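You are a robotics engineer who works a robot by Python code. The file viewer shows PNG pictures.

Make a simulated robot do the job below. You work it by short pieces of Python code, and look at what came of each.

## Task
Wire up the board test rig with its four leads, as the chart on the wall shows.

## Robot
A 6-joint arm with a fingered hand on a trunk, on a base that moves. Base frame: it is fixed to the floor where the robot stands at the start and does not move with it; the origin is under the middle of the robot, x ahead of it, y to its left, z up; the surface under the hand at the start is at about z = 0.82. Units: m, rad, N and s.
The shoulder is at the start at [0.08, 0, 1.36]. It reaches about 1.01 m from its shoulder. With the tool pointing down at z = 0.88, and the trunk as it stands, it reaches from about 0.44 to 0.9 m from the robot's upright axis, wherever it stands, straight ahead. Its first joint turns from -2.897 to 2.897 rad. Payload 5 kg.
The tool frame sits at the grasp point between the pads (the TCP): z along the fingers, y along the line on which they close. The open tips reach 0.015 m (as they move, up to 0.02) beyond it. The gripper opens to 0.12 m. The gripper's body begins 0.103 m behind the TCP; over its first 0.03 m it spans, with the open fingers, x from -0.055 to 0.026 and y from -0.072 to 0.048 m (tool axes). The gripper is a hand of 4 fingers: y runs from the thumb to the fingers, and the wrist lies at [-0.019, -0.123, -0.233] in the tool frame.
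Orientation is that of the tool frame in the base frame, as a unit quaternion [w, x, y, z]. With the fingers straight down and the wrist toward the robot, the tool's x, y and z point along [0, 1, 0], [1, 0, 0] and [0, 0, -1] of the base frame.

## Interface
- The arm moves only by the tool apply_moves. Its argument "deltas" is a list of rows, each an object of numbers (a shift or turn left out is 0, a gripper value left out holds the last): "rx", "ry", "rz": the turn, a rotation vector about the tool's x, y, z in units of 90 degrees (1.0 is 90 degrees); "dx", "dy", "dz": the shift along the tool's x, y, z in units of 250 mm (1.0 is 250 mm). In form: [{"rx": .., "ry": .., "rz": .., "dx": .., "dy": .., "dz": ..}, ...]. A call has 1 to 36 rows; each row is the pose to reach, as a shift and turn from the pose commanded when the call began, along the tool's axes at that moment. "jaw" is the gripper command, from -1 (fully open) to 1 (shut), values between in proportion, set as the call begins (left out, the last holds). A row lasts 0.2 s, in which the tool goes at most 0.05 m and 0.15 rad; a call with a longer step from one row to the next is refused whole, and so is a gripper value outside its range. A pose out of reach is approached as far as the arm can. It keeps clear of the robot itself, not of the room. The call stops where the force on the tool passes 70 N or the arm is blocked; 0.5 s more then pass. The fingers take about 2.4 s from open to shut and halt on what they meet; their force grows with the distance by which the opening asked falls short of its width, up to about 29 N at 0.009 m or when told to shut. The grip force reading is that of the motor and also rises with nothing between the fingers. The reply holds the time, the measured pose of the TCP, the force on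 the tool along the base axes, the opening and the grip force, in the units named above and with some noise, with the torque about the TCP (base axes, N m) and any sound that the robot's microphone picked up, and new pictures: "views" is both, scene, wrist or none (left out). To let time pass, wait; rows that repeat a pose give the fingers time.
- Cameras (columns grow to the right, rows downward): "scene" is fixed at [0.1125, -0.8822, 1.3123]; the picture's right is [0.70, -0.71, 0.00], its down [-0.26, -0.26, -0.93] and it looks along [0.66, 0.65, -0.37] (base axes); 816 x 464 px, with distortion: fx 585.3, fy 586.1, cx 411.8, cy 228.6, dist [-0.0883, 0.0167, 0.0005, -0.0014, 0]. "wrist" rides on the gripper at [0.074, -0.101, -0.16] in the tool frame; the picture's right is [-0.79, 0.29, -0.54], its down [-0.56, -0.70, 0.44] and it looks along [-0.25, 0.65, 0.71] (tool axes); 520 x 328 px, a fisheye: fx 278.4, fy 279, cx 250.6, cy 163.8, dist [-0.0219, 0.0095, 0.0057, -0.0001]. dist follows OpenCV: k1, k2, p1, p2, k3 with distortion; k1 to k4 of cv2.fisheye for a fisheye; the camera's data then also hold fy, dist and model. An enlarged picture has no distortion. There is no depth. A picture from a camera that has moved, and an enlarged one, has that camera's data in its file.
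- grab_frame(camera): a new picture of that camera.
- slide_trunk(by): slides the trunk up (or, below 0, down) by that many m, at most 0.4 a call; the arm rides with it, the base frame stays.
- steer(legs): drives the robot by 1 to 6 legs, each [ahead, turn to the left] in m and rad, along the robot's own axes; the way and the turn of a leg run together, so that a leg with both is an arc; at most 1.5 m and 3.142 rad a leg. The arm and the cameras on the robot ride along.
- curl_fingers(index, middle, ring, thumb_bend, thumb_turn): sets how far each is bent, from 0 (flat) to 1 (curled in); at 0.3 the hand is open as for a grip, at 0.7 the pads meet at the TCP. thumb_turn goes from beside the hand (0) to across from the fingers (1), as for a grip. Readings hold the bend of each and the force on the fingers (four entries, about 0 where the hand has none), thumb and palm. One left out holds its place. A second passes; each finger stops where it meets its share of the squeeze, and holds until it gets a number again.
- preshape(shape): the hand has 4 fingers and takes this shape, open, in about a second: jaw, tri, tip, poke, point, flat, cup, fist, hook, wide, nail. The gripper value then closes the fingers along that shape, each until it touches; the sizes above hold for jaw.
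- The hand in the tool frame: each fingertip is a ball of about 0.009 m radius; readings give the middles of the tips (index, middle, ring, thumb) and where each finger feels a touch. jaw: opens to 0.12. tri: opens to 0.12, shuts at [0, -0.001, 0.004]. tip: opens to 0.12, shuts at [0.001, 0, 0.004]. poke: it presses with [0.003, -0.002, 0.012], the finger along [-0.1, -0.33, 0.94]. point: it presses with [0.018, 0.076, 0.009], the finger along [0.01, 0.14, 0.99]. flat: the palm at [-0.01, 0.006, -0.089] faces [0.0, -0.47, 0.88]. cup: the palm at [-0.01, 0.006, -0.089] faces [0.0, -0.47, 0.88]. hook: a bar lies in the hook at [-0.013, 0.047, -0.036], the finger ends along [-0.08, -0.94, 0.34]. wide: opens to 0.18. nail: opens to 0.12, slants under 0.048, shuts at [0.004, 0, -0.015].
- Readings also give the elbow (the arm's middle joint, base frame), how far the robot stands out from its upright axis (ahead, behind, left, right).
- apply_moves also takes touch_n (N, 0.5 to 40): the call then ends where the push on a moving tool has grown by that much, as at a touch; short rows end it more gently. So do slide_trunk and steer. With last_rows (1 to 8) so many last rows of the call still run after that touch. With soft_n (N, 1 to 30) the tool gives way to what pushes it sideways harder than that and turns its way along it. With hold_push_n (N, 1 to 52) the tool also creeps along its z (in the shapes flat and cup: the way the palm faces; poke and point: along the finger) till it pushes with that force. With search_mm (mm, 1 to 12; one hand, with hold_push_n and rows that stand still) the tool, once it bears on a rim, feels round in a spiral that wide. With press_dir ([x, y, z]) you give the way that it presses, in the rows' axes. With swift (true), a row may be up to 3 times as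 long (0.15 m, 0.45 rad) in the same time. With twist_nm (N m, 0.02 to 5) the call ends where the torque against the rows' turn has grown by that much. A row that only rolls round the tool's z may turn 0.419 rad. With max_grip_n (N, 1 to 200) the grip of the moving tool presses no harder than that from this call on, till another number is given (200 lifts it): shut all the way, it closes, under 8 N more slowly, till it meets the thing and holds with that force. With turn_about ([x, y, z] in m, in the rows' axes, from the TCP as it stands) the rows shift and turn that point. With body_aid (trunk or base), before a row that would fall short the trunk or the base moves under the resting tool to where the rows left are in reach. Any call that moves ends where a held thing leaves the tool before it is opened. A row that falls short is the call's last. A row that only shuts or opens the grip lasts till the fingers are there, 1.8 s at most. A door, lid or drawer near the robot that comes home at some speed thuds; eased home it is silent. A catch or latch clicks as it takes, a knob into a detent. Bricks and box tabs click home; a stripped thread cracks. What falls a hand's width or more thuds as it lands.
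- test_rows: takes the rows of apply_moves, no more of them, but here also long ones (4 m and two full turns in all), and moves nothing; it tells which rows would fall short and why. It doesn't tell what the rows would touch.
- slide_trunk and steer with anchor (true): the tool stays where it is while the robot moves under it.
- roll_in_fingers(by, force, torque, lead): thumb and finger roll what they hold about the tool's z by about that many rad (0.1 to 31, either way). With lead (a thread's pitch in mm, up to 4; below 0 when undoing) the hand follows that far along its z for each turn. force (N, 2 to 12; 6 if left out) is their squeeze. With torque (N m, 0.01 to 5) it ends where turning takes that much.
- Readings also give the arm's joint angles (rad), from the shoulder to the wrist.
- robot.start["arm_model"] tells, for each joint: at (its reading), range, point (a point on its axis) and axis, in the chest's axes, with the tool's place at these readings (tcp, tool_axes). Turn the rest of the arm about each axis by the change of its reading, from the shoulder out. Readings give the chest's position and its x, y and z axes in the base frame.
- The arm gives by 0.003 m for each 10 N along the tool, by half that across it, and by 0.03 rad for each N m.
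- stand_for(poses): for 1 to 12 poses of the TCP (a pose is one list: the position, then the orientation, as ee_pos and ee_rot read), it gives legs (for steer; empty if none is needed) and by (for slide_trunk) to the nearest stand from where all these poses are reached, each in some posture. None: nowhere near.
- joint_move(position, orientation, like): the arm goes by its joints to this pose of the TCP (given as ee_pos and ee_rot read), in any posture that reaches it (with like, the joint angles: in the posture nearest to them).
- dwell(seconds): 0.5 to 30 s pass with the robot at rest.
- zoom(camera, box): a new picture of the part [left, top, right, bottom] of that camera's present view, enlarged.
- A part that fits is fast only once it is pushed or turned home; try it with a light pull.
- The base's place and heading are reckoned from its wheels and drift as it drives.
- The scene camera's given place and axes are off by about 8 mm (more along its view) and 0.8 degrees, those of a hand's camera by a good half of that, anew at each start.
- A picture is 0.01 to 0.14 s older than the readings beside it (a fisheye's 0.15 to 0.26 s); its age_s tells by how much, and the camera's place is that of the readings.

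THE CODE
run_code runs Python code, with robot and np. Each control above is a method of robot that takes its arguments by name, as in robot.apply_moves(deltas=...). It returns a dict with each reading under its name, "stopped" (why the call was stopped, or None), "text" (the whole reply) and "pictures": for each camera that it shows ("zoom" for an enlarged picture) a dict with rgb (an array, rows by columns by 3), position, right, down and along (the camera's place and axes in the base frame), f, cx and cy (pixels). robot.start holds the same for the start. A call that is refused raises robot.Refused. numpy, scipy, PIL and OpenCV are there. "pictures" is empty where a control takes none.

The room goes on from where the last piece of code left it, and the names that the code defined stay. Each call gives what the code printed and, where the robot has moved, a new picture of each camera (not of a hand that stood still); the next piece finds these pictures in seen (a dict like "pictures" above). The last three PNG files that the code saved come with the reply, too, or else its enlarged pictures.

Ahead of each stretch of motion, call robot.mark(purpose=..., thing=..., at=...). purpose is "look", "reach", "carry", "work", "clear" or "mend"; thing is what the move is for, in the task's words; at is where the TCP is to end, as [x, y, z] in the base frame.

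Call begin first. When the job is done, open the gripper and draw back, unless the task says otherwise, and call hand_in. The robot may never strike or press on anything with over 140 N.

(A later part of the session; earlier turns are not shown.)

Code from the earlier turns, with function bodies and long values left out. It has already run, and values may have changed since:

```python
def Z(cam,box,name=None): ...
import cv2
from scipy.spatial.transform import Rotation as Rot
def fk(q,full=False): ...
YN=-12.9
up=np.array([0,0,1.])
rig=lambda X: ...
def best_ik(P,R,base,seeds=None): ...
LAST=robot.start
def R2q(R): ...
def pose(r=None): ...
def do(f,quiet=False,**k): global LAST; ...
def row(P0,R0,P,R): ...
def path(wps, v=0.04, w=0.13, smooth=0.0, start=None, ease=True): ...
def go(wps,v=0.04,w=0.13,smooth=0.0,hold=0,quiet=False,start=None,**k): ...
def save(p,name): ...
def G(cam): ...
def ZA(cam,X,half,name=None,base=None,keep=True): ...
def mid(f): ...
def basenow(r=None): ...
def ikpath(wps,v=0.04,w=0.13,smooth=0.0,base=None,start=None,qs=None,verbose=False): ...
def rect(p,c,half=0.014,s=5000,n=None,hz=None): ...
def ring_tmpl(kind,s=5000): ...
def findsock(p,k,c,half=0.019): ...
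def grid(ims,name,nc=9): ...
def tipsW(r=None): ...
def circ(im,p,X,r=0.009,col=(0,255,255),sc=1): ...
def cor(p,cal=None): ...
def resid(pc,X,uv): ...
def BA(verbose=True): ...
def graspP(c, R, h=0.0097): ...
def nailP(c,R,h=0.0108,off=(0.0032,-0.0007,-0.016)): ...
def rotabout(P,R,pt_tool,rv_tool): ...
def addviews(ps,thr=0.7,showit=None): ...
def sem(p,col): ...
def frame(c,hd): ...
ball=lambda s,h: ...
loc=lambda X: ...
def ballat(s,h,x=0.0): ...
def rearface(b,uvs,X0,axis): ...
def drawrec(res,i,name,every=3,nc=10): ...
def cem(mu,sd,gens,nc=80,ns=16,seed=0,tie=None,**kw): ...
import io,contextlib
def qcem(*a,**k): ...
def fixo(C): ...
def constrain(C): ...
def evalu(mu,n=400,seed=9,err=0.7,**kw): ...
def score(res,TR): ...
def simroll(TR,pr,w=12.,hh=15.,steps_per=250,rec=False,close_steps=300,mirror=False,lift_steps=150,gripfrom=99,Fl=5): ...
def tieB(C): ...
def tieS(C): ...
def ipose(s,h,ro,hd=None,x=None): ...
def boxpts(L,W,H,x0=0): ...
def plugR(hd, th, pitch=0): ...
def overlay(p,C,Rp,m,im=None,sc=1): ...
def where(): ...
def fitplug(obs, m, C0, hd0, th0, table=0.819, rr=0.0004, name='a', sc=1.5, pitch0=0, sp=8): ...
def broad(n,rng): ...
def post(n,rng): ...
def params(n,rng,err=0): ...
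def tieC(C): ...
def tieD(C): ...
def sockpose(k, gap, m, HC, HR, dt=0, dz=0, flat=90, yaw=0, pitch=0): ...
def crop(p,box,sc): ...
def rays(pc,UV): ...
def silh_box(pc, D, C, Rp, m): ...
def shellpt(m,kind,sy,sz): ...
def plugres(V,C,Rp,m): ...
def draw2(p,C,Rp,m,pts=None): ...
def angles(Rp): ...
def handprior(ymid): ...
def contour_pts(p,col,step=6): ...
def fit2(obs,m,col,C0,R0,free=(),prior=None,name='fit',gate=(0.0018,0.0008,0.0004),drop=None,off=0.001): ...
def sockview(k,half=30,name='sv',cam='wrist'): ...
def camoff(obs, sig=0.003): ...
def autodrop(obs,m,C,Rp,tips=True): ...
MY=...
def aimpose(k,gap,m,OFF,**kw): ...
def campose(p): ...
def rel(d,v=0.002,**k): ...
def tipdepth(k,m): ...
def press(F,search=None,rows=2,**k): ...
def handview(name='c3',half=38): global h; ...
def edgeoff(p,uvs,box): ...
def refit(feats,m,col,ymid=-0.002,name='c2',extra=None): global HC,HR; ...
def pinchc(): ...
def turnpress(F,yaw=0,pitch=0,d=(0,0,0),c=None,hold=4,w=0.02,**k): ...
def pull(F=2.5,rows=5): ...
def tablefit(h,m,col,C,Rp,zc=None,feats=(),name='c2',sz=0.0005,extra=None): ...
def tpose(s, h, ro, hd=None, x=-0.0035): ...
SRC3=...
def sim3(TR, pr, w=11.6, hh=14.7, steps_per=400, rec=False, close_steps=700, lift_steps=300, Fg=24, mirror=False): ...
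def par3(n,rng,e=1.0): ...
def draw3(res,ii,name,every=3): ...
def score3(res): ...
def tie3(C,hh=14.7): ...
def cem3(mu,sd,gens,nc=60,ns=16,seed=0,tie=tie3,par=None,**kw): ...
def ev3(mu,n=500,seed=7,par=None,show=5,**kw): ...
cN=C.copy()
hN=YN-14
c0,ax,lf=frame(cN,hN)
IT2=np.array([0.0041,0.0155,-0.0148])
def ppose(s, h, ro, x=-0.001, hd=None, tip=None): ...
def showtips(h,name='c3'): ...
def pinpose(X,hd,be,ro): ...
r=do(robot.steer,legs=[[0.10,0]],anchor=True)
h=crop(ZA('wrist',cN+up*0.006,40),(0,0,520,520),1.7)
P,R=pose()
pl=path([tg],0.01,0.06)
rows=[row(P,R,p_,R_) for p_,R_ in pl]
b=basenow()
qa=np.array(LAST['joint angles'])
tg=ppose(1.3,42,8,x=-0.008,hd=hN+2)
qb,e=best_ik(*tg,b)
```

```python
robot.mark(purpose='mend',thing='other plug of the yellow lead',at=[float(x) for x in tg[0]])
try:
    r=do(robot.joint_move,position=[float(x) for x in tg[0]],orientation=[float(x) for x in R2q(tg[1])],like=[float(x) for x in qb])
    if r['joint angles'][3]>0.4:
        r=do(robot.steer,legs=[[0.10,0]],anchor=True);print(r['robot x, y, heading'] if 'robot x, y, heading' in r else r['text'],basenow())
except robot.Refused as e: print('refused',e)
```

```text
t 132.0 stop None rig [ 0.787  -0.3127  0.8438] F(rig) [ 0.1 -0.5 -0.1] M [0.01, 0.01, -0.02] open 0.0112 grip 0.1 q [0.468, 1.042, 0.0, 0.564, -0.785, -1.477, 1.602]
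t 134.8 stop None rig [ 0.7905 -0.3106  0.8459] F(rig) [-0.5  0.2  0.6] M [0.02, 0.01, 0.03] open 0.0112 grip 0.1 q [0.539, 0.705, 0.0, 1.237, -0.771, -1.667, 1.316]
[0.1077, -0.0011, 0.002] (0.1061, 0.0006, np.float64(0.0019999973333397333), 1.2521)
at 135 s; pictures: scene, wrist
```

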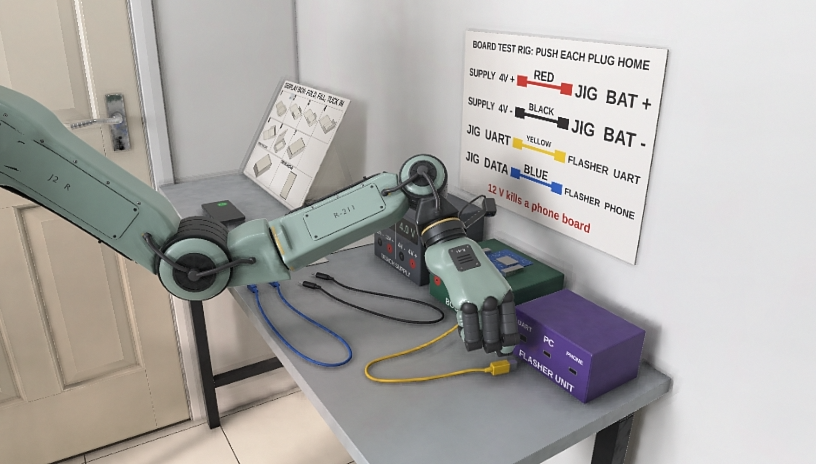

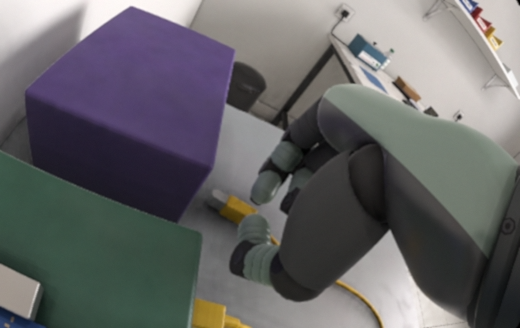

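```python
print(LAST['elbow'])
y2=crop(ZA('scene',cN,24),(0,0,816,459),1.3)
Cs,Rs=fit2([(y2,[])],MY,'yellow',c0+up*0.0064,plugR(hN,0),prior=lambda C,Rp,m:[(C[2]-0.8264)/0.0003,Rp[2,0]/0.02],name='fit')[:2]
print('scene',rig(Cs),angles(Rs))
h=crop(ZA('wrist',cN+up*0.006,40),(0,0,520,520),1.7);save(h,'c3')
im=draw2(h,Cs,Rs,MY);save(im,'c3')
w=Z('wrist',[0,0,330,328],'w')
```

```text
[0.4361, -0.1488, 0.9658]
rms 0.24 sd mm [0.4 0.3 0.3] deg [1.4 0.7 0.6] {} off []
scene [ 0.7939 -0.3268  0.8263] yaw(rig) -14.0 pitch -0.3 left side up 89.3
at 135 s; pictures: fit.png, c3.png, w.png
```

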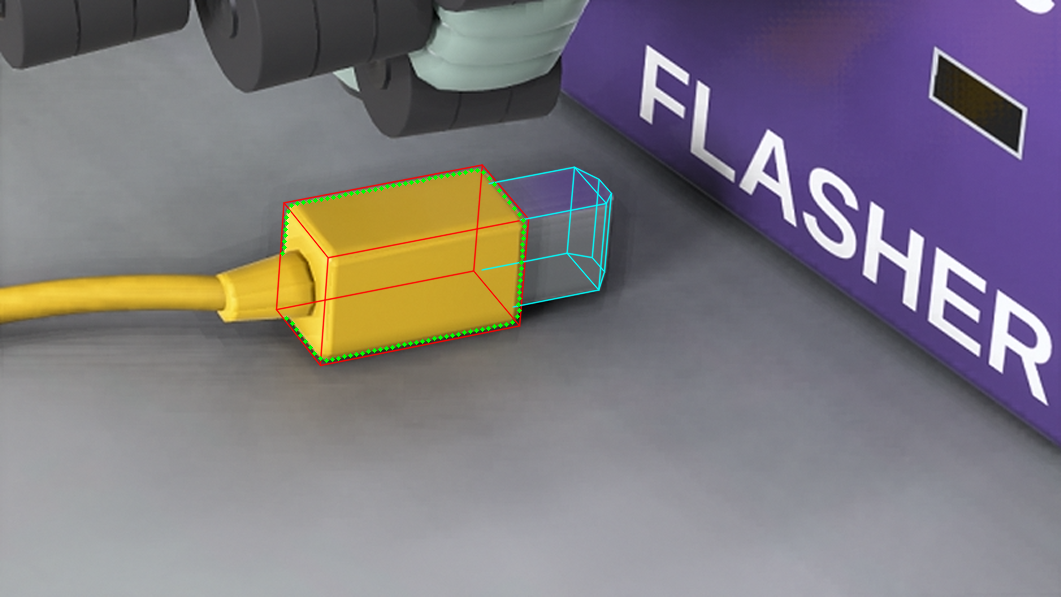

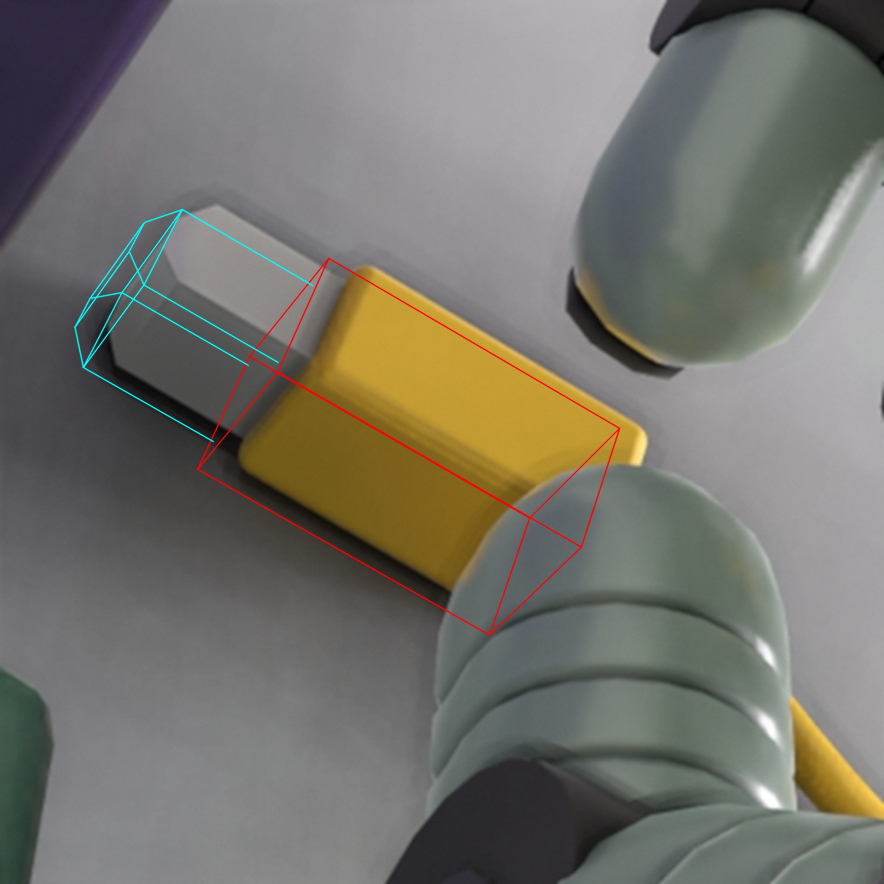

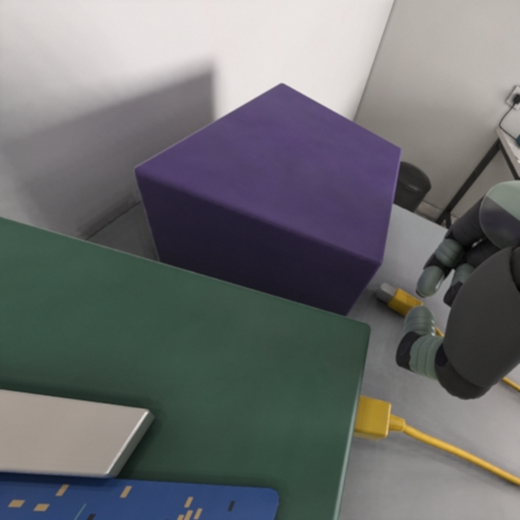

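```python
def posfit(h,m,col,C,Rp0,sa=0.02,name='c2',zc=0.8193,sz=0.0007,gate=(0.003,0.0015,0.0007,0.0004)):
    dr=autodrop([(h,[])],m,C,Rp0)
    low=lambda C,Rp:(C+boxpts(m['L'],m['W']-0.0006,m['H']-0.0006)@Rp.T)[:,2].min()
    C,Rp,_=fit2([(h,[])],m,col,C,Rp0,name=name,gate=gate,prior=lambda C,Rp,m:[(low(C,Rp)-zc)/sz]+list(Rot.from_matrix(Rp0.T@Rp).as_rotvec()/sa),drop=dr)
    print('rig',rig(C),'loc',(loc(C)*1000).round(1),angles(Rp));return C,Rp
C,Rp=posfit(h,MY,'yellow',Cs-ax*0.002-lf*0.0015,Rs)
DRIFT=C-Cs;print('drift',rig(DRIFT))
c0,ax,lf=frame(C,YN-14);cN=C.copy();IT2=np.array([0.0041,0.0149,-0.0143])
cur=campose(h)
w1=ppose(1.8,26.5,12.8)
ikpath([w1,ppose(25.7,10,3.5)])
robot.mark(purpose='work',thing='other plug of the yellow lead (turn it flat)',at=[float(x) for x in ppose(25.7,10,3.5)[0]])
go([w1],v=0.005,w=0.04,start=cur,quiet=True)
go([ppose(1.8,20,12.8)],v=0.0015,start=w1,touch_n=2.5)
h=crop(ZA('wrist',cN+up*0.006,40),(0,0,520,520),1.7)
C,Rp=posfit(h,MY,'yellow',cN,Rs,sa=0.05);showtips(h);print(LAST['finger forces'])
```

```text
rms 0.46 sd mm [0.5 0.4 0.7] deg [1.9 0.8 0.8] {} off []
rig [ 0.7918 -0.3267  0.8278] loc [-2.8 -1.   7.8] yaw(rig) -14.2 pitch -0.1 left side up 86.7
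drift [-0.0021  0.0001  0.0014]
rows 2 maxerr 0.0000 qmin [ 0.54  0.71  0.    1.13 -0.82 -1.62  1.35] qmax [ 0.61  0.73  0.    1.14 -0.68 -1.61  1.39] maxstep 0.14
t 137.8 stop stopped in row 5: the force on the tool changed by as much as was asked; the commanded pose now lies on the row's line, as far along as the tool got rig [ 0.7909 -0.3153  0.8266] F(rig) [0.9 0.3 0.4] M [-0.01, 0.05, -0.03] open 0.0115 grip 0.0 q [0.517, 0.703, 0.0, 1.143, -0.859, -1.616, 1.4]
   > touch: [[0.0021, 0.0079, -0.0072], -, -, -]
   > joints allow a turn about the tool's z of: [0.698, -3.142]
   > stopped in row 5: the force on the tool changed by as much as was asked; the commanded pose now lies on the row's line, as far along as the tool got
rms 0.37 sd mm [0.4 0.3 0.5] deg [2.4 1.7 1.5] {} off []
rig [ 0.7934 -0.3254  0.8268] loc [1.3 1.7 6.8] yaw(rig) -13.9 pitch 1.3 left side up 87.9
tip x,s,h [ 0.1  0.2 25. ]
tip x,s,h [-1.2 31.2 18.5]
[0.5, 0.1, 0.0, 0.1, 0.1, 0.1]
at 138 s; pictures: scene, wrist, c2.png, c3.png
```

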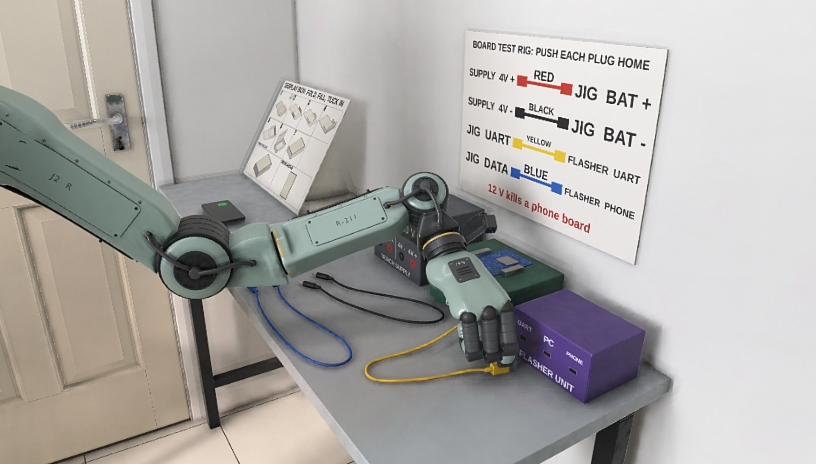

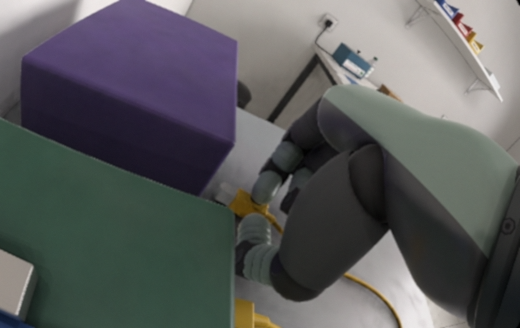

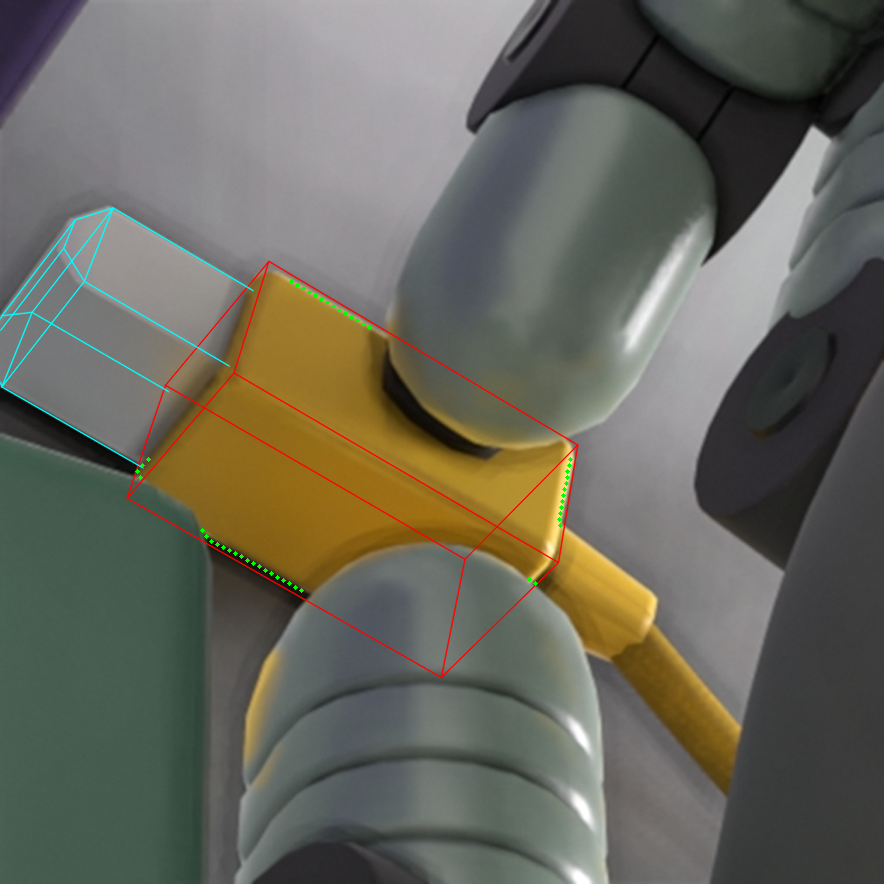

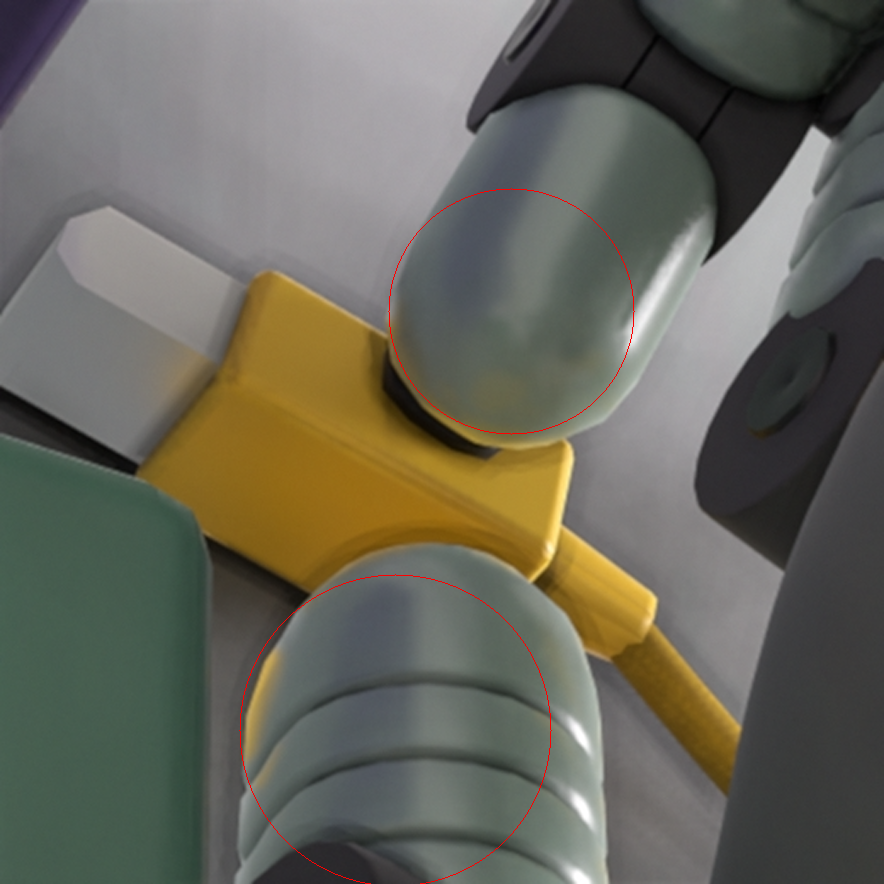

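```python
def par4(n,rng,e=0.55):
    p=par3(n,rng,e);U=lambda a,b:rng.uniform(a,b,n)
    p.update(ai=U(6.5,7.5),bi=U(6.8,7.5),ri=U(7.0,8.3),si=U(82,94),dz=U(1.0,2.0),eh=rng.normal(0,0.35,n));return p
def tie4(C,hh=14.7):
    C[:,:,3]=12.5;C[:,0]=[2.7,23.0,12.8,12.5];C[:,1,1]=C[:,1,1].clip(23.2,24);C[:,1,2]=12.8;C[:,2,0]=C[:,1,0];C[:,2,2]=12.8;C[:,:,2]=C[:,:,2].clip(-10,20);C[:,-1,1]=C[:,-1,1].clip(6,10.5);return C
T1=np.array([[2.7,23,12.8,12.5],[4.5,23.5,12.8,12.5],[4.5,20.4,12.8,12.5],[10,20.5,12,12.5],[13,19,11,12.5],[16,16.8,11,12.5],[25,12,5,12.5],[27,9.5,3,12.5]])
sd=np.tile([1.5,0.9,2.5,0.],(8,1));sd[5:]=[2.2,1.5,3,0]
KW=dict(steps_per=260,close_steps=450,lift_steps=200)
mu4,sd4=cem3(T1,sd,14,nc=54,ns=28,seed=4,tie=tie4,par=par4,**KW);print(mu4.round(1),sd4.round(1))
res,ok,pr=ev3(mu4,par=par4,**KW)
```

```text
0 mean 0.77 elite 1.08 ok(elite) 0.79 ok(mu) 0.79
1 mean 0.87 elite 1.12 ok(elite) 0.82 ok(mu) 0.68
2 mean 1.00 elite 1.19 ok(elite) 0.88 ok(mu) 0.82
3 mean 0.95 elite 1.14 ok(elite) 0.81 ok(mu) 0.68
4 mean 0.96 elite 1.16 ok(elite) 0.85 ok(mu) 0.82
5 mean 0.96 elite 1.15 ok(elite) 0.84 ok(mu) 0.68
6 mean 1.12 elite 1.25 ok(elite) 0.91 ok(mu) 0.89
7 mean 1.06 elite 1.21 ok(elite) 0.89 ok(mu) 0.86
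8 mean 1.20 elite 1.31 ok(elite) 0.96 ok(mu) 0.86
9 mean 1.01 elite 1.14 ok(elite) 0.86 ok(mu) 0.71
10 mean 1.11 elite 1.21 ok(elite) 0.91 ok(mu) 0.86
11 mean 1.17 elite 1.25 ok(elite) 0.94 ok(mu) 0.93
12 mean 1.15 elite 1.26 ok(elite) 0.95 ok(mu) 0.93
13 mean 1.20 elite 1.27 ok(elite) 0.94 ok(mu) 1.00
[[ 2.7 23.  12.8 12.5]
 [ 5.  23.6 12.8 12.5]
 [ 5.  20.5 12.8 12.5]
 [10.3 20.8 14.6 12.5]
 [12.2 18.9  9.7 12.5]
 [14.  18.2 13.4 12.5]
 [26.2  5.5  1.8 12.5]
 [27.9 10.  -4.3 12.5]] [[0.  0.  0.  0. ]
 [0.6 0.3 0.  0. ]
 [0.6 0.5 0.  0. ]
 [0.4 0.4 1.  0. ]
 [1.2 0.5 1.6 0. ]
 [0.4 0.8 1.4 0. ]
 [1.  1.7 1.1 0. ]
 [0.8 0.3 1.1 0. ]]
ok 0.908 held 0.99 [  0   0   0   0   0   0   5  86 399   5] peak [31.5851 43.2661] tab [11.4945 23.0891]
{'mp': -0.02, 'mn': 0.07, 'mt': 0.01, 'tau': -0.15, 'tau0': 0.08, 'kx': 0.06, 'g': -0.01, 'kz': 0.04, 'ri': -0.28, 'rt': 0.0, 'ai': 0.2, 'bi': -0.03, 'at': -0.08, 'bt': 0.02, 'si': -0.09, 'st': -0.02, 'dz': 0.01, 'sh': -0.06, 'es': -0.12, 'eh': -0.09}
at 138 s; pictures: a.png
```

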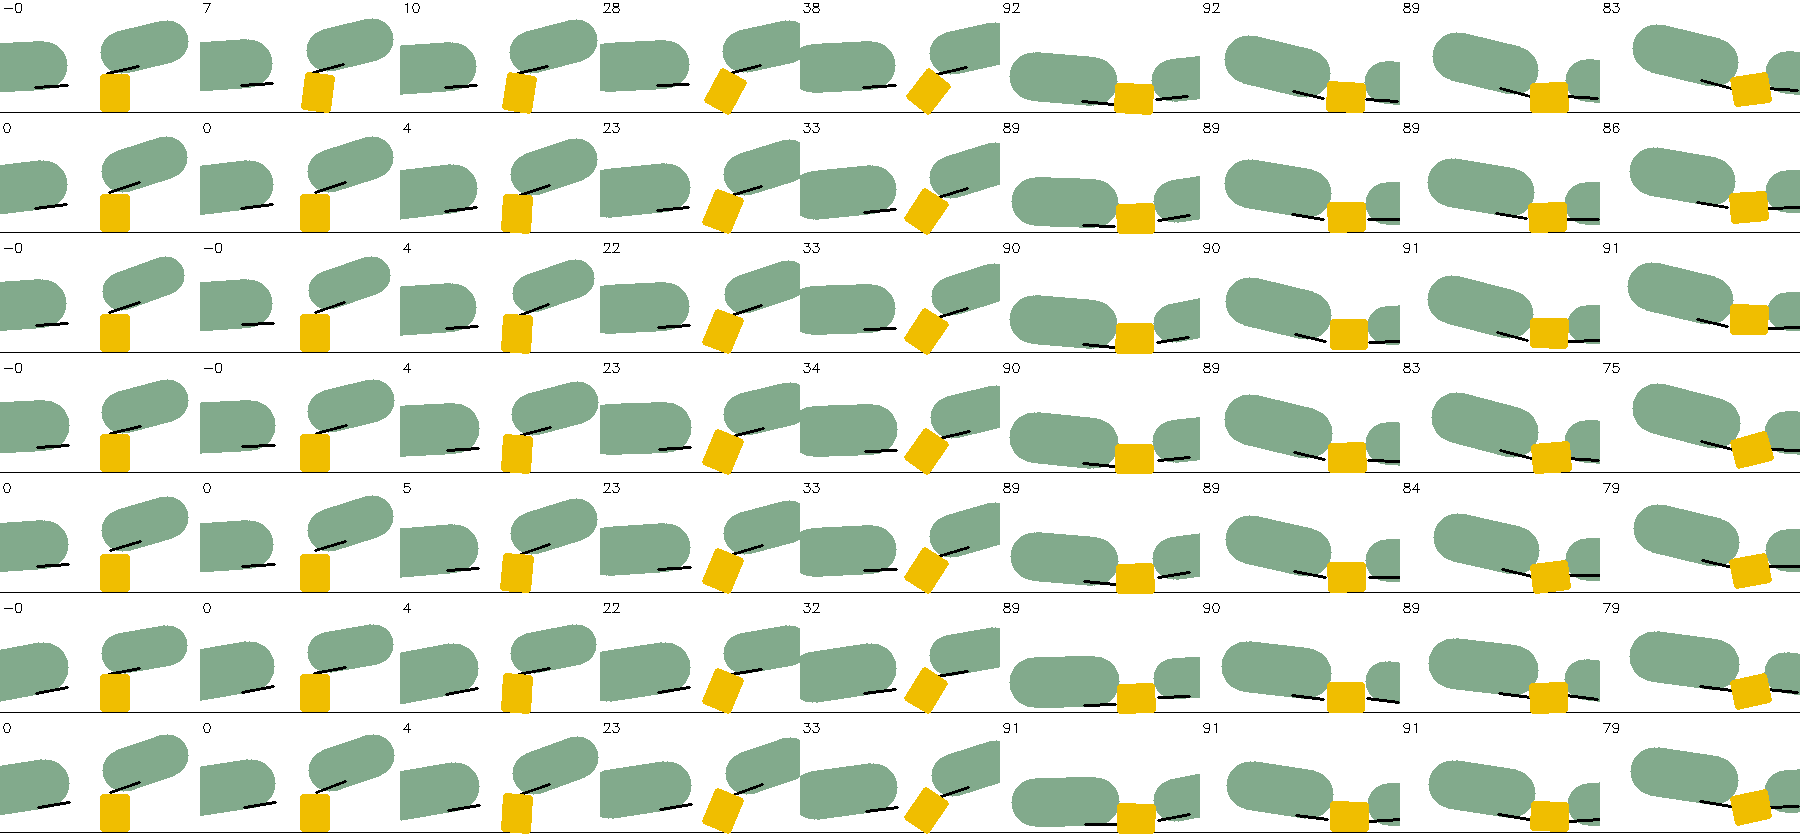

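```python
T2=np.array([[2.7,23,12.8,12.5],[5,23.6,12.8,12.5],[5,20.6,12.8,12.5],[10.3,20.6,12.8,12.5],[14,18.2,12.5,12.5],[20,12.5,7.5,12.5],[25,8.0,2,12.5],[26,8.0,0,12.5]])
res,ok,pr=ev3(T2,n=300,par=par4,show=0,**KW);print(np.histogram(res['th1'],bins=[-100,10,20,30,40,50,60,70,80,100,200])[0])
if (res['th1']>70).mean()>0.85:
    cur=ppose(*T2[0,:3]);wps=[ppose(*t[:3]) for t in T2[1:5]]
    go(wps,v=0.0016,w=0.03,start=cur);cur=wps[-1];print(LAST['finger forces'],LAST['fingertips'][::3])
    h=crop(ZA('wrist',cN+up*0.006-lf*0.006,40),(0,0,520,520),1.7);showtips(h)
```

```text
ok 0.76 held 0.7666666666666667 [  0   0   0   0   0   0   0   2 222   6] peak [28.0057 35.9841] tab [ 1.3702 15.457 ]
{'mp': -0.04, 'mn': -0.02, 'mt': -0.01, 'tau': -0.05, 'tau0': -0.07, 'kx': -0.04, 'g': -0.1, 'kz': 0.05, 'ri': -0.37, 'rt': 0.01, 'ai': 0.12, 'bi': 0.02, 'at': -0.06, 'bt': 0.11, 'si': -0.05, 'st': 0.0, 'dz': 0.0, 'sh': 0.05, 'es': 0.05, 'eh': 0.07}
[  0   0   0   0   0   0   1   3 296   0]
t 140.5 stop None rig [ 0.7884 -0.3263  0.822 ] F(rig) [0.5 0.4 0.4] M [0.01, 0.02, -0.01] open 0.0115 grip 0.2 q [0.536, 0.702, 0.0, 1.133, -0.853, -1.595, 1.398]
   > touch: [[0.005, 0.0091, -0.0078], -, -, [0.0005, -0.0093, -0.0075]]
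   > joints allow a turn about the tool's z of: [0.698, -3.142]
[0.3, 0.1, 0.1, 0.0, 0.4, 0.0] [[0.0034, 0.016, -0.014], [0.0036, -0.0166, -0.0155]]
tip x,s,h [ -1.8 -13.8  18.2]
tip x,s,h [-1.9 18.3 12.6]
at 141 s; pictures: scene, wrist, c3.png
```

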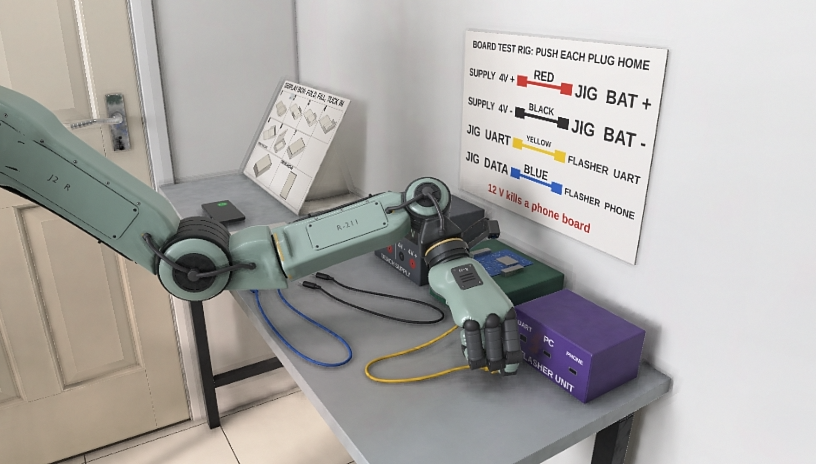

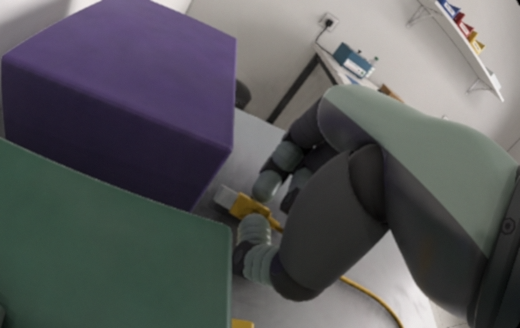

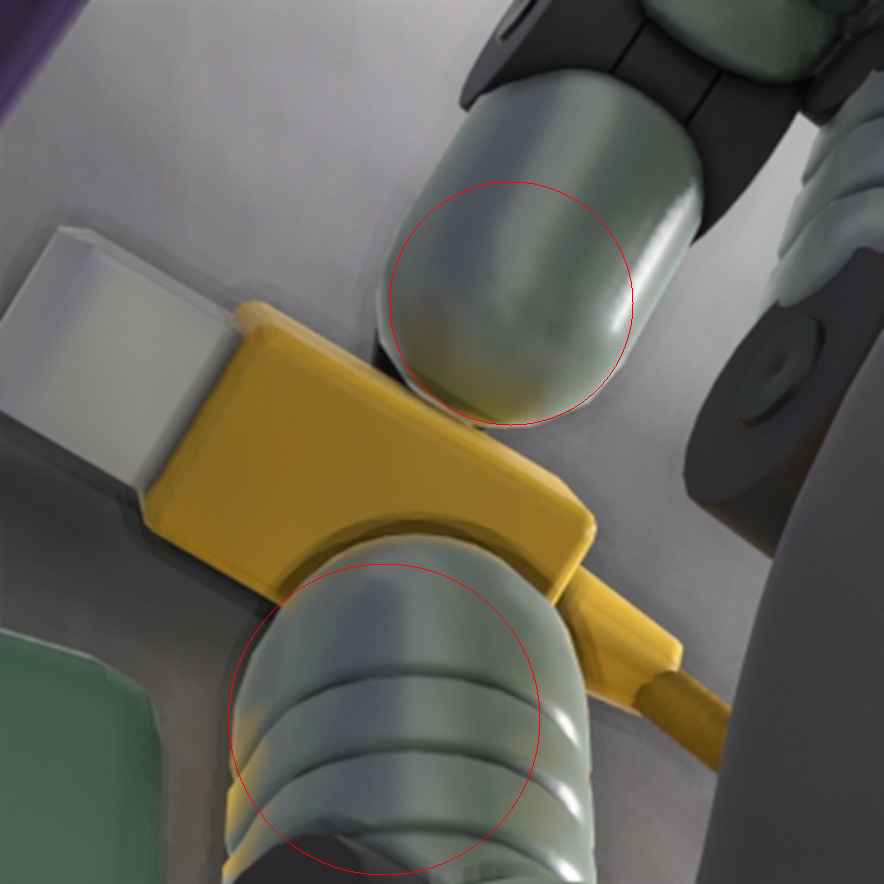

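```python
C,Rp,x=fitplug([(h,[((1,1,1),(258,303)),((1,1,-1),(247,332)),((1,-1,-1),(145,520)),((-1,1,-1),(594,530))])],MY,cN-lf*0.004+up*0.002,YN-14,-40,name='a',sc=1)
C,Rp=tablefit(h,MY,'yellow',C,Rp)
P,R=pose();print([(loc(P+R@np.array(t))*1000).round(1) for t in LAST['touch'] if t is not None])
```

```text
loc [ 0.9 -0.4  8.9] hd -33.3 th -31.9 pitch -5.8 rms 0.45
rms 0.45 sd mm [0.6 0.4 0.6] deg [0.8 2.5 0.4] {} off []
rig [ 0.7926 -0.3276  0.8281] loc [ 1.  -0.6  8.1] yaw(rig) -14.3 pitch 0.0 left side up 51.8 th -38.2
[array([ 0.7, -7.4, 12.1]), array([-3.8, 10.3,  7.3])]
at 141 s; pictures: a.png, c2.png
```

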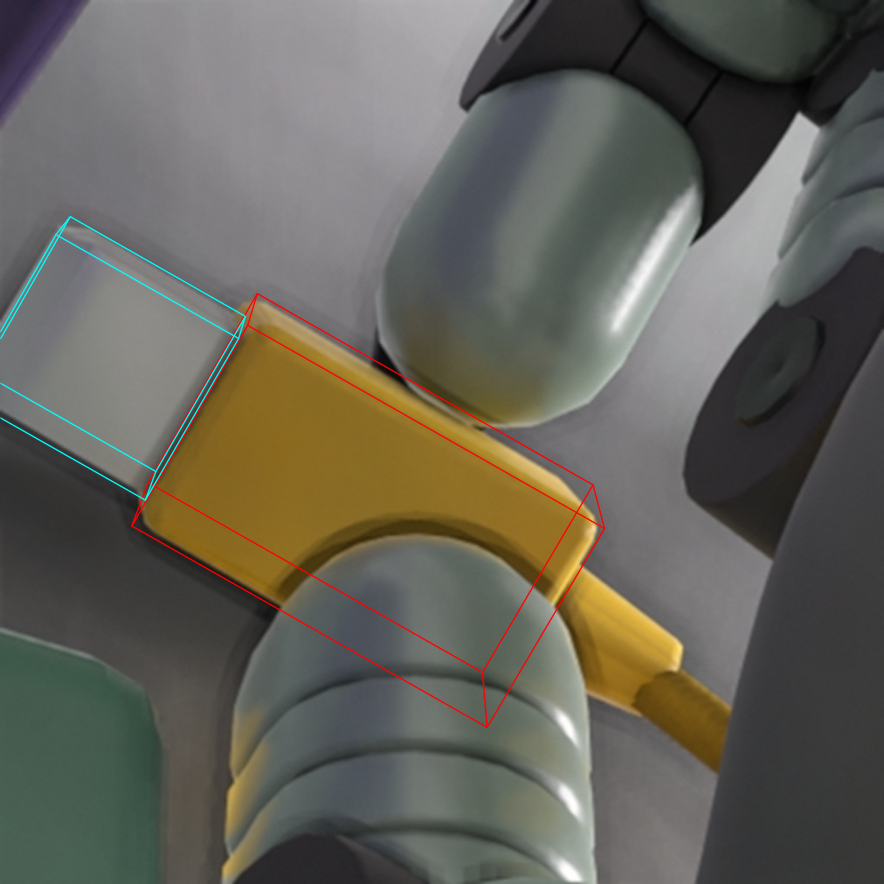

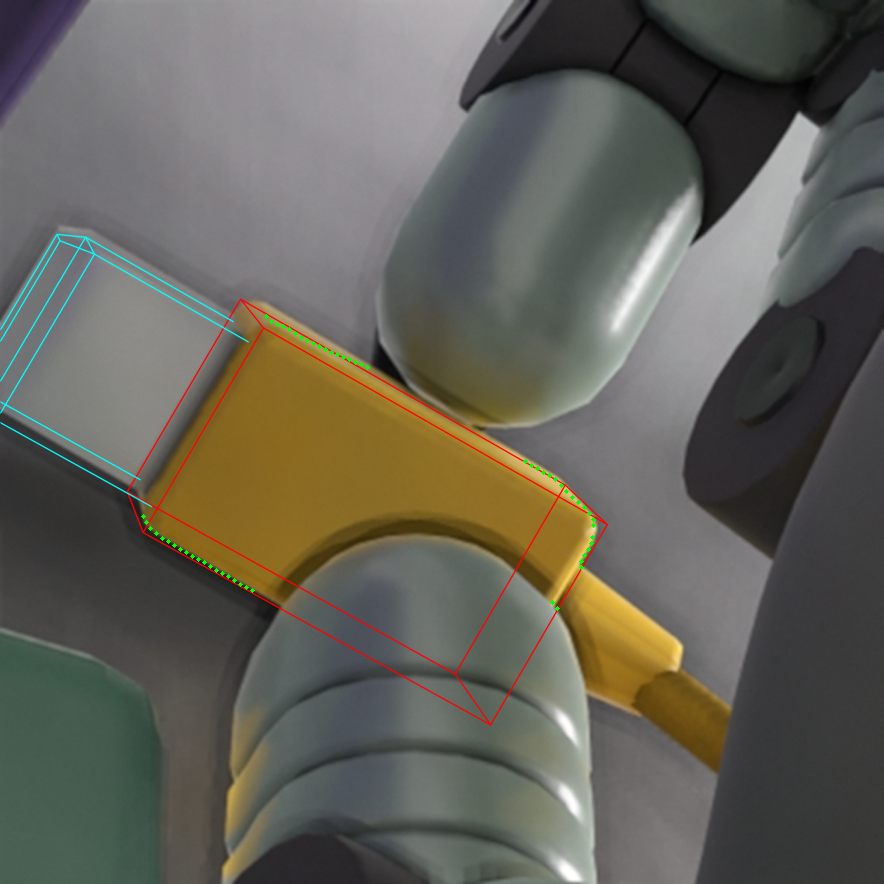

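```python
SRC3b=SRC3.replace("return dict(th=","return dict(fn=fn,xo=xo,yo=yo,th=");exec(SRC3b)
def par5(n,rng):
    p=par4(n,rng,0.7);U=lambda a,b:rng.uniform(a,b,n)
    p.update(mn=U(0.15,1.0),mt=U(0.2,0.8),kz=U(2,10),at=U(6.8,8.2),bt=U(7.8,10),dz=U(0.8,2.2),eh=rng.normal(0,0.5,n),ai=U(5.5,7.5),bi=U(6.2,7.5));return p
N=5000;pr=par5(N,np.random.default_rng(11));T2[:,3]=13.5
res=sim3(np.repeat(T2[None,:5],N,0),pr,steps_per=260,close_steps=0,lift_steps=0)
D=14+pr['es']+res['xo']-res['x'];fi=res['fn'][[1,5]].sum(0);ftb=res['fn'][[3,7]].sum(0)
print(np.histogram(res['th'],bins=np.arange(-10,100,10))[0],np.percentile(D,[10,50,90]))
for lo in range(0,80,10):
    m_=(res['th']>lo)&(res['th']<lo+10)
    if m_.any(): print(lo,'D',np.percentile(D[m_],[10,50,90]).round(1),'thumb nail touch',(ftb[m_]>0.3).mean().round(2),'fi',np.percentile(fi[m_],[10,50,90]).round(1),{k:round(float(np.median(pr[k][m_])),2) for k in('mn','mt','kz','es','eh','bt')})
sel=(abs(res['th']-38)<7)&(ftb>0.2)&(fi>0.2)&(fi<6);print(sel.sum(),np.percentile(D[sel],[10,50,90]) if sel.any() else '')
print({k:(np.percentile(v[sel],[10,50,90]).round(2)) for k,v in pr.items()})
POST5={k:v[sel] for k,v in pr.items()}
```

```text
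[   7  232  167  403 3123  751  170  104   35    8] [ 7.9678  9.5708 11.6033]
0 D [3.3 5.  6.6] thumb nail touch 0.0 fi [10.9 18.1 28.7] {'mn': 0.66, 'mt': 0.24, 'kz': 5.11, 'es': -0.47, 'eh': -0.14, 'bt': 9.08}
10 D [ 5.5  6.7 10.5] thumb nail touch 0.0 fi [10.6 21.6 31.4] {'mn': 0.67, 'mt': 0.26, 'kz': 6.44, 'es': -0.16, 'eh': -0.08, 'bt': 8.98}
20 D [ 9.5 10.4 11.2] thumb nail touch 0.0 fi [ 8.4 14.8 22.4] {'mn': 0.21, 'mt': 0.54, 'kz': 5.3, 'es': -0.44, 'eh': 0.12, 'bt': 8.87}
30 D [ 8.6  9.5 10.5] thumb nail touch 0.0 fi [ 9.  15.4 22.8] {'mn': 0.56, 'mt': 0.55, 'kz': 5.88, 'es': 0.0, 'eh': 0.09, 'bt': 8.89}
40 D [ 8.1  9.2 12.8] thumb nail touch 0.03 fi [ 0.  18.4 27.9] {'mn': 0.75, 'mt': 0.52, 'kz': 6.49, 'es': 0.3, 'eh': -0.3, 'bt': 8.94}
50 D [11.2 12.5 13.8] thumb nail touch 0.08 fi [0.  0.  0.7] {'mn': 0.53, 'mt': 0.28, 'kz': 7.03, 'es': 0.34, 'eh': 0.01, 'bt': 8.86}
60 D [11.7 13.  13.7] thumb nail touch 0.0 fi [0. 0. 0.] {'mn': 0.66, 'mt': 0.29, 'kz': 7.62, 'es': 0.23, 'eh': -0.15, 'bt': 8.78}
70 D [12.6 13.4 14. ] thumb nail touch 0.0 fi [0. 0. 0.] {'mn': 0.68, 'mt': 0.28, 'kz': 8.38, 'es': 0.51, 'eh': -0.19, 'bt': 9.21}
12 [12.4813 13.     13.4265]
{'mp': array([0.87, 1.1 , 1.29]), 'mn': array([0.17, 0.25, 0.62]), 'mt': array([0.22, 0.24, 0.31]), 'tau': array([ 6.82, 11.98, 15.79]), 'tau0': array([-1.14,  1.14,  2.33]), 'kx': array([0., 0., 0.]), 'g': array([0.4 , 0.44, 0.58]), 'kz': array([3.46, 7.2 , 9.79]), 'ri': array([7.03, 7.63, 7.89]), 'rt': array([9.02, 9.16, 9.4 ]), 'ai': array([6.17, 6.45, 6.96]), 'bi': array([6.49, 6.83, 7.37]), 'at': array([7.39, 7.8 , 8.09]), 'bt': array([8.29, 9.04, 9.66]), 'si': array([82.85, 86.92, 92.56]), 'st': array([79.19, 82.66, 85.59]), 'dz': array([0.9 , 1.33, 1.78]), 'sh': array([0.16, 0.27, 0.44]), 'es': array([0.52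, 1.08, 1.46]), 'eh': array([-0.35,  0.11,  0.8 ])}
at 141 s; pictures: none, as the robot has not moved
```

```python
def par6(n,rng):
    p=par5(n,rng);U=lambda a,b:rng.uniform(a,b,n);p.update(mt=U(0.18,0.38),mn=U(0.15,0.8),es=rng.normal(0.7,0.7,n));return p
N=14000;pr=par6(N,np.random.default_rng(12))
res=sim3(np.repeat(T2[None,:5],N,0),pr,steps_per=260,close_steps=0,lift_steps=0)
D=14+pr['es']+res['xo']-res['x'];fi=res['fn'][[1,5]].sum(0);ftb=res['fn'][[3,7]].sum(0)
sel=(abs(res['th']-39)<7)&(ftb>0.2)&(fi>0.2)&(fi<6);print(sel.sum(),np.percentile(D[sel],[10,50,90]),np.percentile(res['th'][sel],[10,50,90]))
print({k:(np.percentile(v[sel],[10,50,90]).round(2)) for k,v in pr.items()})
POST5={k:v[sel] for k,v in pr.items()}
def parP(n,rng):
    i=rng.integers(0,len(POST5['mp']),n);return {k:v[i] for k,v in POST5.items()}
res,ok,pr=ev3(T2,n=200,par=parP,**KW);print(np.histogram(res['th1'],bins=[-100,10,20,30,40,50,60,70,80,100,200])[0])
```

```text
415 [12.5514 13.1114 13.7638] [37.3871 41.7993 44.956 ]
{'mp': array([0.87, 1.11, 1.35]), 'mn': array([0.17, 0.31, 0.67]), 'mt': array([0.2 , 0.24, 0.31]), 'tau': array([ 7.38, 13.63, 17.26]), 'tau0': array([-2.03,  0.41,  2.65]), 'kx': array([0., 0., 0.]), 'g': array([0.38, 0.49, 0.58]), 'kz': array([3.33, 6.1 , 9.11]), 'ri': array([7.17, 7.68, 8.21]), 'rt': array([9.05, 9.32, 9.54]), 'ai': array([5.87, 6.58, 7.24]), 'bi': array([6.34, 6.81, 7.34]), 'at': array([7.14, 7.78, 8.12]), 'bt': array([8.04, 8.84, 9.76]), 'si': array([83.15, 87.27, 92.79]), 'st': array([78.04, 82.11, 85.25]), 'dz': array([1.  , 1.52, 2.08]), 'sh': array([0.14, 0.32, 0.46]), 'es': array([0.38, 1.08, 1.93]), 'eh': array([-0.49,  0.08,  0.6 ])}
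ok 0.035 held 0.885 [82  1  0  0  9 73  4  1  7  0] peak [17.9129 28.8679] tab [ 6.8214 15.4404]
{'mp': -0.08, 'mn': -0.06, 'mt': 0.03, 'tau': -0.13, 'tau0': 0.04, 'kx': 0.15, 'g': -0.03, 'kz': 0.19, 'ri': 0.03, 'rt': -0.02, 'ai': 0.08, 'bi': -0.01, 'at': 0.15, 'bt': -0.17, 'si': -0.03, 'st': -0.16, 'dz': 0.02, 'sh': -0.04, 'es': -0.12, 'eh': -0.06}
[81  2  0  0 11 75 20  5  6  0]
at 141 s; pictures: a.png
```

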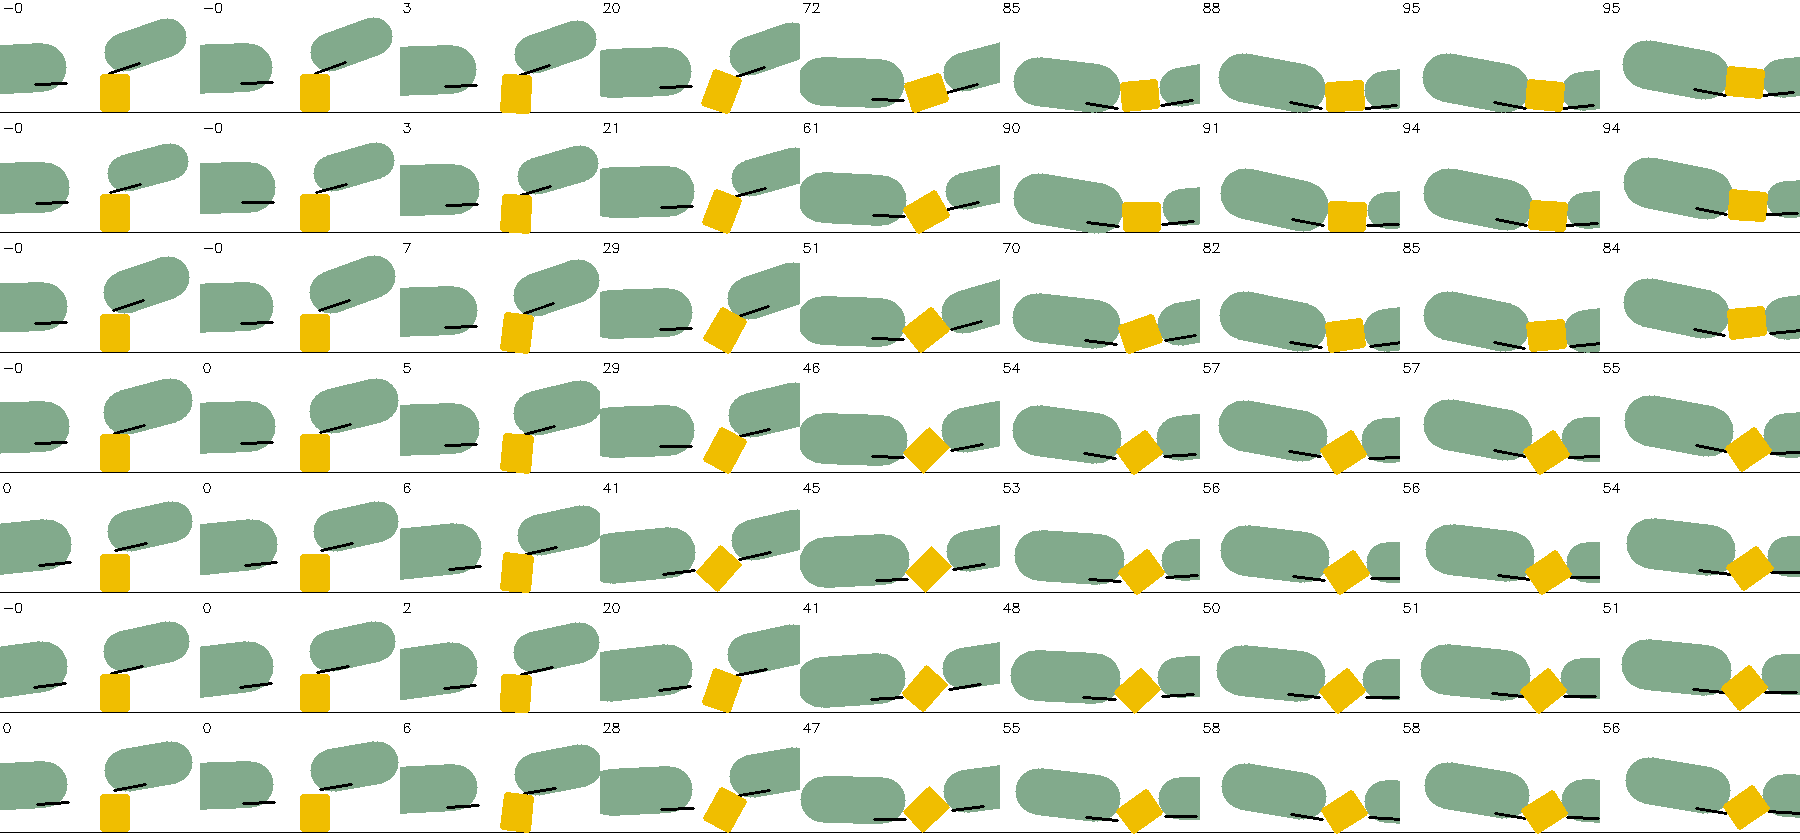

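```python
SRC3c=SRC3b.replace("Fg=24,mirror=False)","Fg=24,mirror=False,init=None)").replace("    n1=(K-1)*steps_per;","    if 'x0' in pr: x,y,th,xo,yo=[pr[k_].copy() for k_ in('x0','y0','th0','xo0','yo0')];th=np.radians(th)\n    n1=(K-1)*steps_per;")
exec(SRC3c)
r0=sim3(np.repeat(T2[None,:5],len(POST5['mp']),0),POST5,steps_per=260,close_steps=0,lift_steps=0)
POST5.update(x0=r0['x'],y0=r0['y'],th0=r0['th'],xo0=r0['xo'],yo0=r0['yo'])
def tie5(C,hh=0):
    C[:,0]=T2[4];C[:,:,2]=C[:,:,2].clip(-25,22);C[:,:,3]=C[:,:,3].clip(5,24);C[:,:,1]=C[:,:,1].clip(5,30);return C
KW=dict(steps_per=240,close_steps=400,lift_steps=180)
starts={'a':[[14,18.2,12.5,13.5],[14,18,14,11],[20,15,12,11],[24,11,6,13],[26,8.5,1,13]],
'b':[[14,18.2,12.5,13.5],[14,16,4,12],[16,15,-8,12],[20,12,-4,13],[24,8.5,0,13]],
'c':[[14,18.2,12.5,13.5],[13,19,16,10],[13,22,18,10],[20,15,14,13],[24,9,3,13]]}
OUT={}
for k,T in starts.items():
    f=io.StringIO()
    with contextlib.redirect_stdout(f): OUT[k]=cem3(np.array(T,float),np.tile([3,2,6,2.5],(5,1)),10,nc=96,ns=12,seed=1,tie=tie5,par=parP,**KW)
    print(k,f.getvalue().strip().split('\n')[-1]);print(OUT[k][0].round(1))
```

```text
a 9 mean 0.62 elite 1.00 ok(elite) 0.89 ok(mu) 0.92
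[[14.  18.2 12.5 13.5]
 [16.7 17.2 14.6 10. ]
 [26.2 14.5 10.5 10.8]
 [25.  12.5  8.2 11.4]
 [21.3  5.9  1.5 15.1]]
b 9 mean 0.06 elite 0.37 ok(elite) 0.29 ok(mu) 0.17
[[14.  18.2 12.5 13.5]
 [13.7 15.5  7.7 12.9]
 [20.  13.3 -3.8 11.9]
 [22.9 13.1 -3.  12.2]
 [19.6  8.6  0.3 14.9]]
c 9 mean 0.54 elite 1.02 ok(elite) 0.95 ok(mu) 0.92
[[14.  18.2 12.5 13.5]
 [15.  20.1 14.2  8. ]
 [12.2 19.4 13.6  8.4]
 [22.7 15.8 11.2  9.5]
 [18.6  5.9  1.4 15. ]]
at 141 s; pictures: none, as the robot has not moved
```

```python
muA,sdA=cem3(OUT['a'][0],np.tile([2,1,2.5,1.2],(5,1)),8,nc=60,ns=28,seed=2,tie=tie5,par=parP,**KW);print(muA.round(1))
def draw3(res,ii,name,every=3):
    ims=[];R_=res['rec'][::every][:10]
    for i in ii:
      for cx,cy,px,py,ux,uy,th,rad,LEN in R_:
        im=np.full((130,190,3),255,np.uint8);x0=cx[:,i].mean();T=lambda s,h:(int(95+(s-x0)*4),int(122-h*4));cv2.line(im,(0,122),(190,122),(0,0,0))
        for j in range(4): cv2.line(im,T(px[j,i],py[j,i]),T(px[j,i]+LEN[j,0]*ux[j,i],py[j,i]+LEN[j,0]*uy[j,i]),(130,170,140) if j%2==0 else (0,0,0),max(2,int(rad[j,i]*8)))
        pl=np.array([T(cx[j,i],cy[j,i]) for j in range(4)]);cv2.fillPoly(im,[pl],(240,190,0));cv2.polylines(im,[pl],True,(240,190,0),7);cv2.line(im,tuple(pl[0]),tuple(pl[1]),(200,0,0),2)
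        cv2.putText(im,'%.0f x%.0f'%(np.degrees(th[i]),x0),(2,12),0,0.45,(0,0,0));ims.append(im)
    grid(ims,name,len(R_))
res,ok,pr=ev3(muA,n=300,par=parP,show=0,**KW);draw3(res,list(np.where(ok)[0][:4])+list(np.where(~ok)[0][:3]),'a',1)
```

```text
0 mean 0.44 elite 0.98 ok(elite) 0.89 ok(mu) 0.93
1 mean 0.56 elite 0.93 ok(elite) 0.78 ok(mu) 0.86
2 mean 0.71 elite 0.87 ok(elite) 0.80 ok(mu) 0.79
3 mean 0.61 elite 0.85 ok(elite) 0.69 ok(mu) 0.64
4 mean 0.90 elite 1.10 ok(elite) 0.87 ok(mu) 0.86
5 mean 0.81 elite 0.94 ok(elite) 0.75 ok(mu) 0.75
6 mean 0.91 elite 1.10 ok(elite) 0.87 ok(mu) 0.79
7 mean 1.09 elite 1.22 ok(elite) 0.95 ok(mu) 0.96
[[14.  18.2 12.5 13.5]
 [16.2 17.2 12.7 11.3]
 [26.8 15.3 11.6 11.4]
 [25.4 13.5  9.7 11.9]
 [19.9  5.5  1.6 15. ]]
ok 0.8733333333333333 held 0.94 [ 10   0   0   0   0   0   4  65 203   0] peak [33.0106 48.3282] tab [21.0837 30.4544]
{'mp': -0.08, 'mn': 0.23, 'mt': 0.07, 'tau': 0.04, 'tau0': -0.04, 'kx': 0.03, 'g': -0.08, 'kz': 0.17, 'ri': 0.11, 'rt': -0.05, 'ai': -0.36, 'bi': -0.04, 'at': 0.11, 'bt': -0.19, 'si': -0.06, 'st': -0.12, 'dz': 0.1, 'sh': -0.03, 'es': -0.16, 'eh': 0.01, 'x0': 0.03, 'y0': 0.11, 'th0': 0.25, 'xo0': 0.11, 'yo0': -0.27}
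at 141 s; pictures: a.png
```

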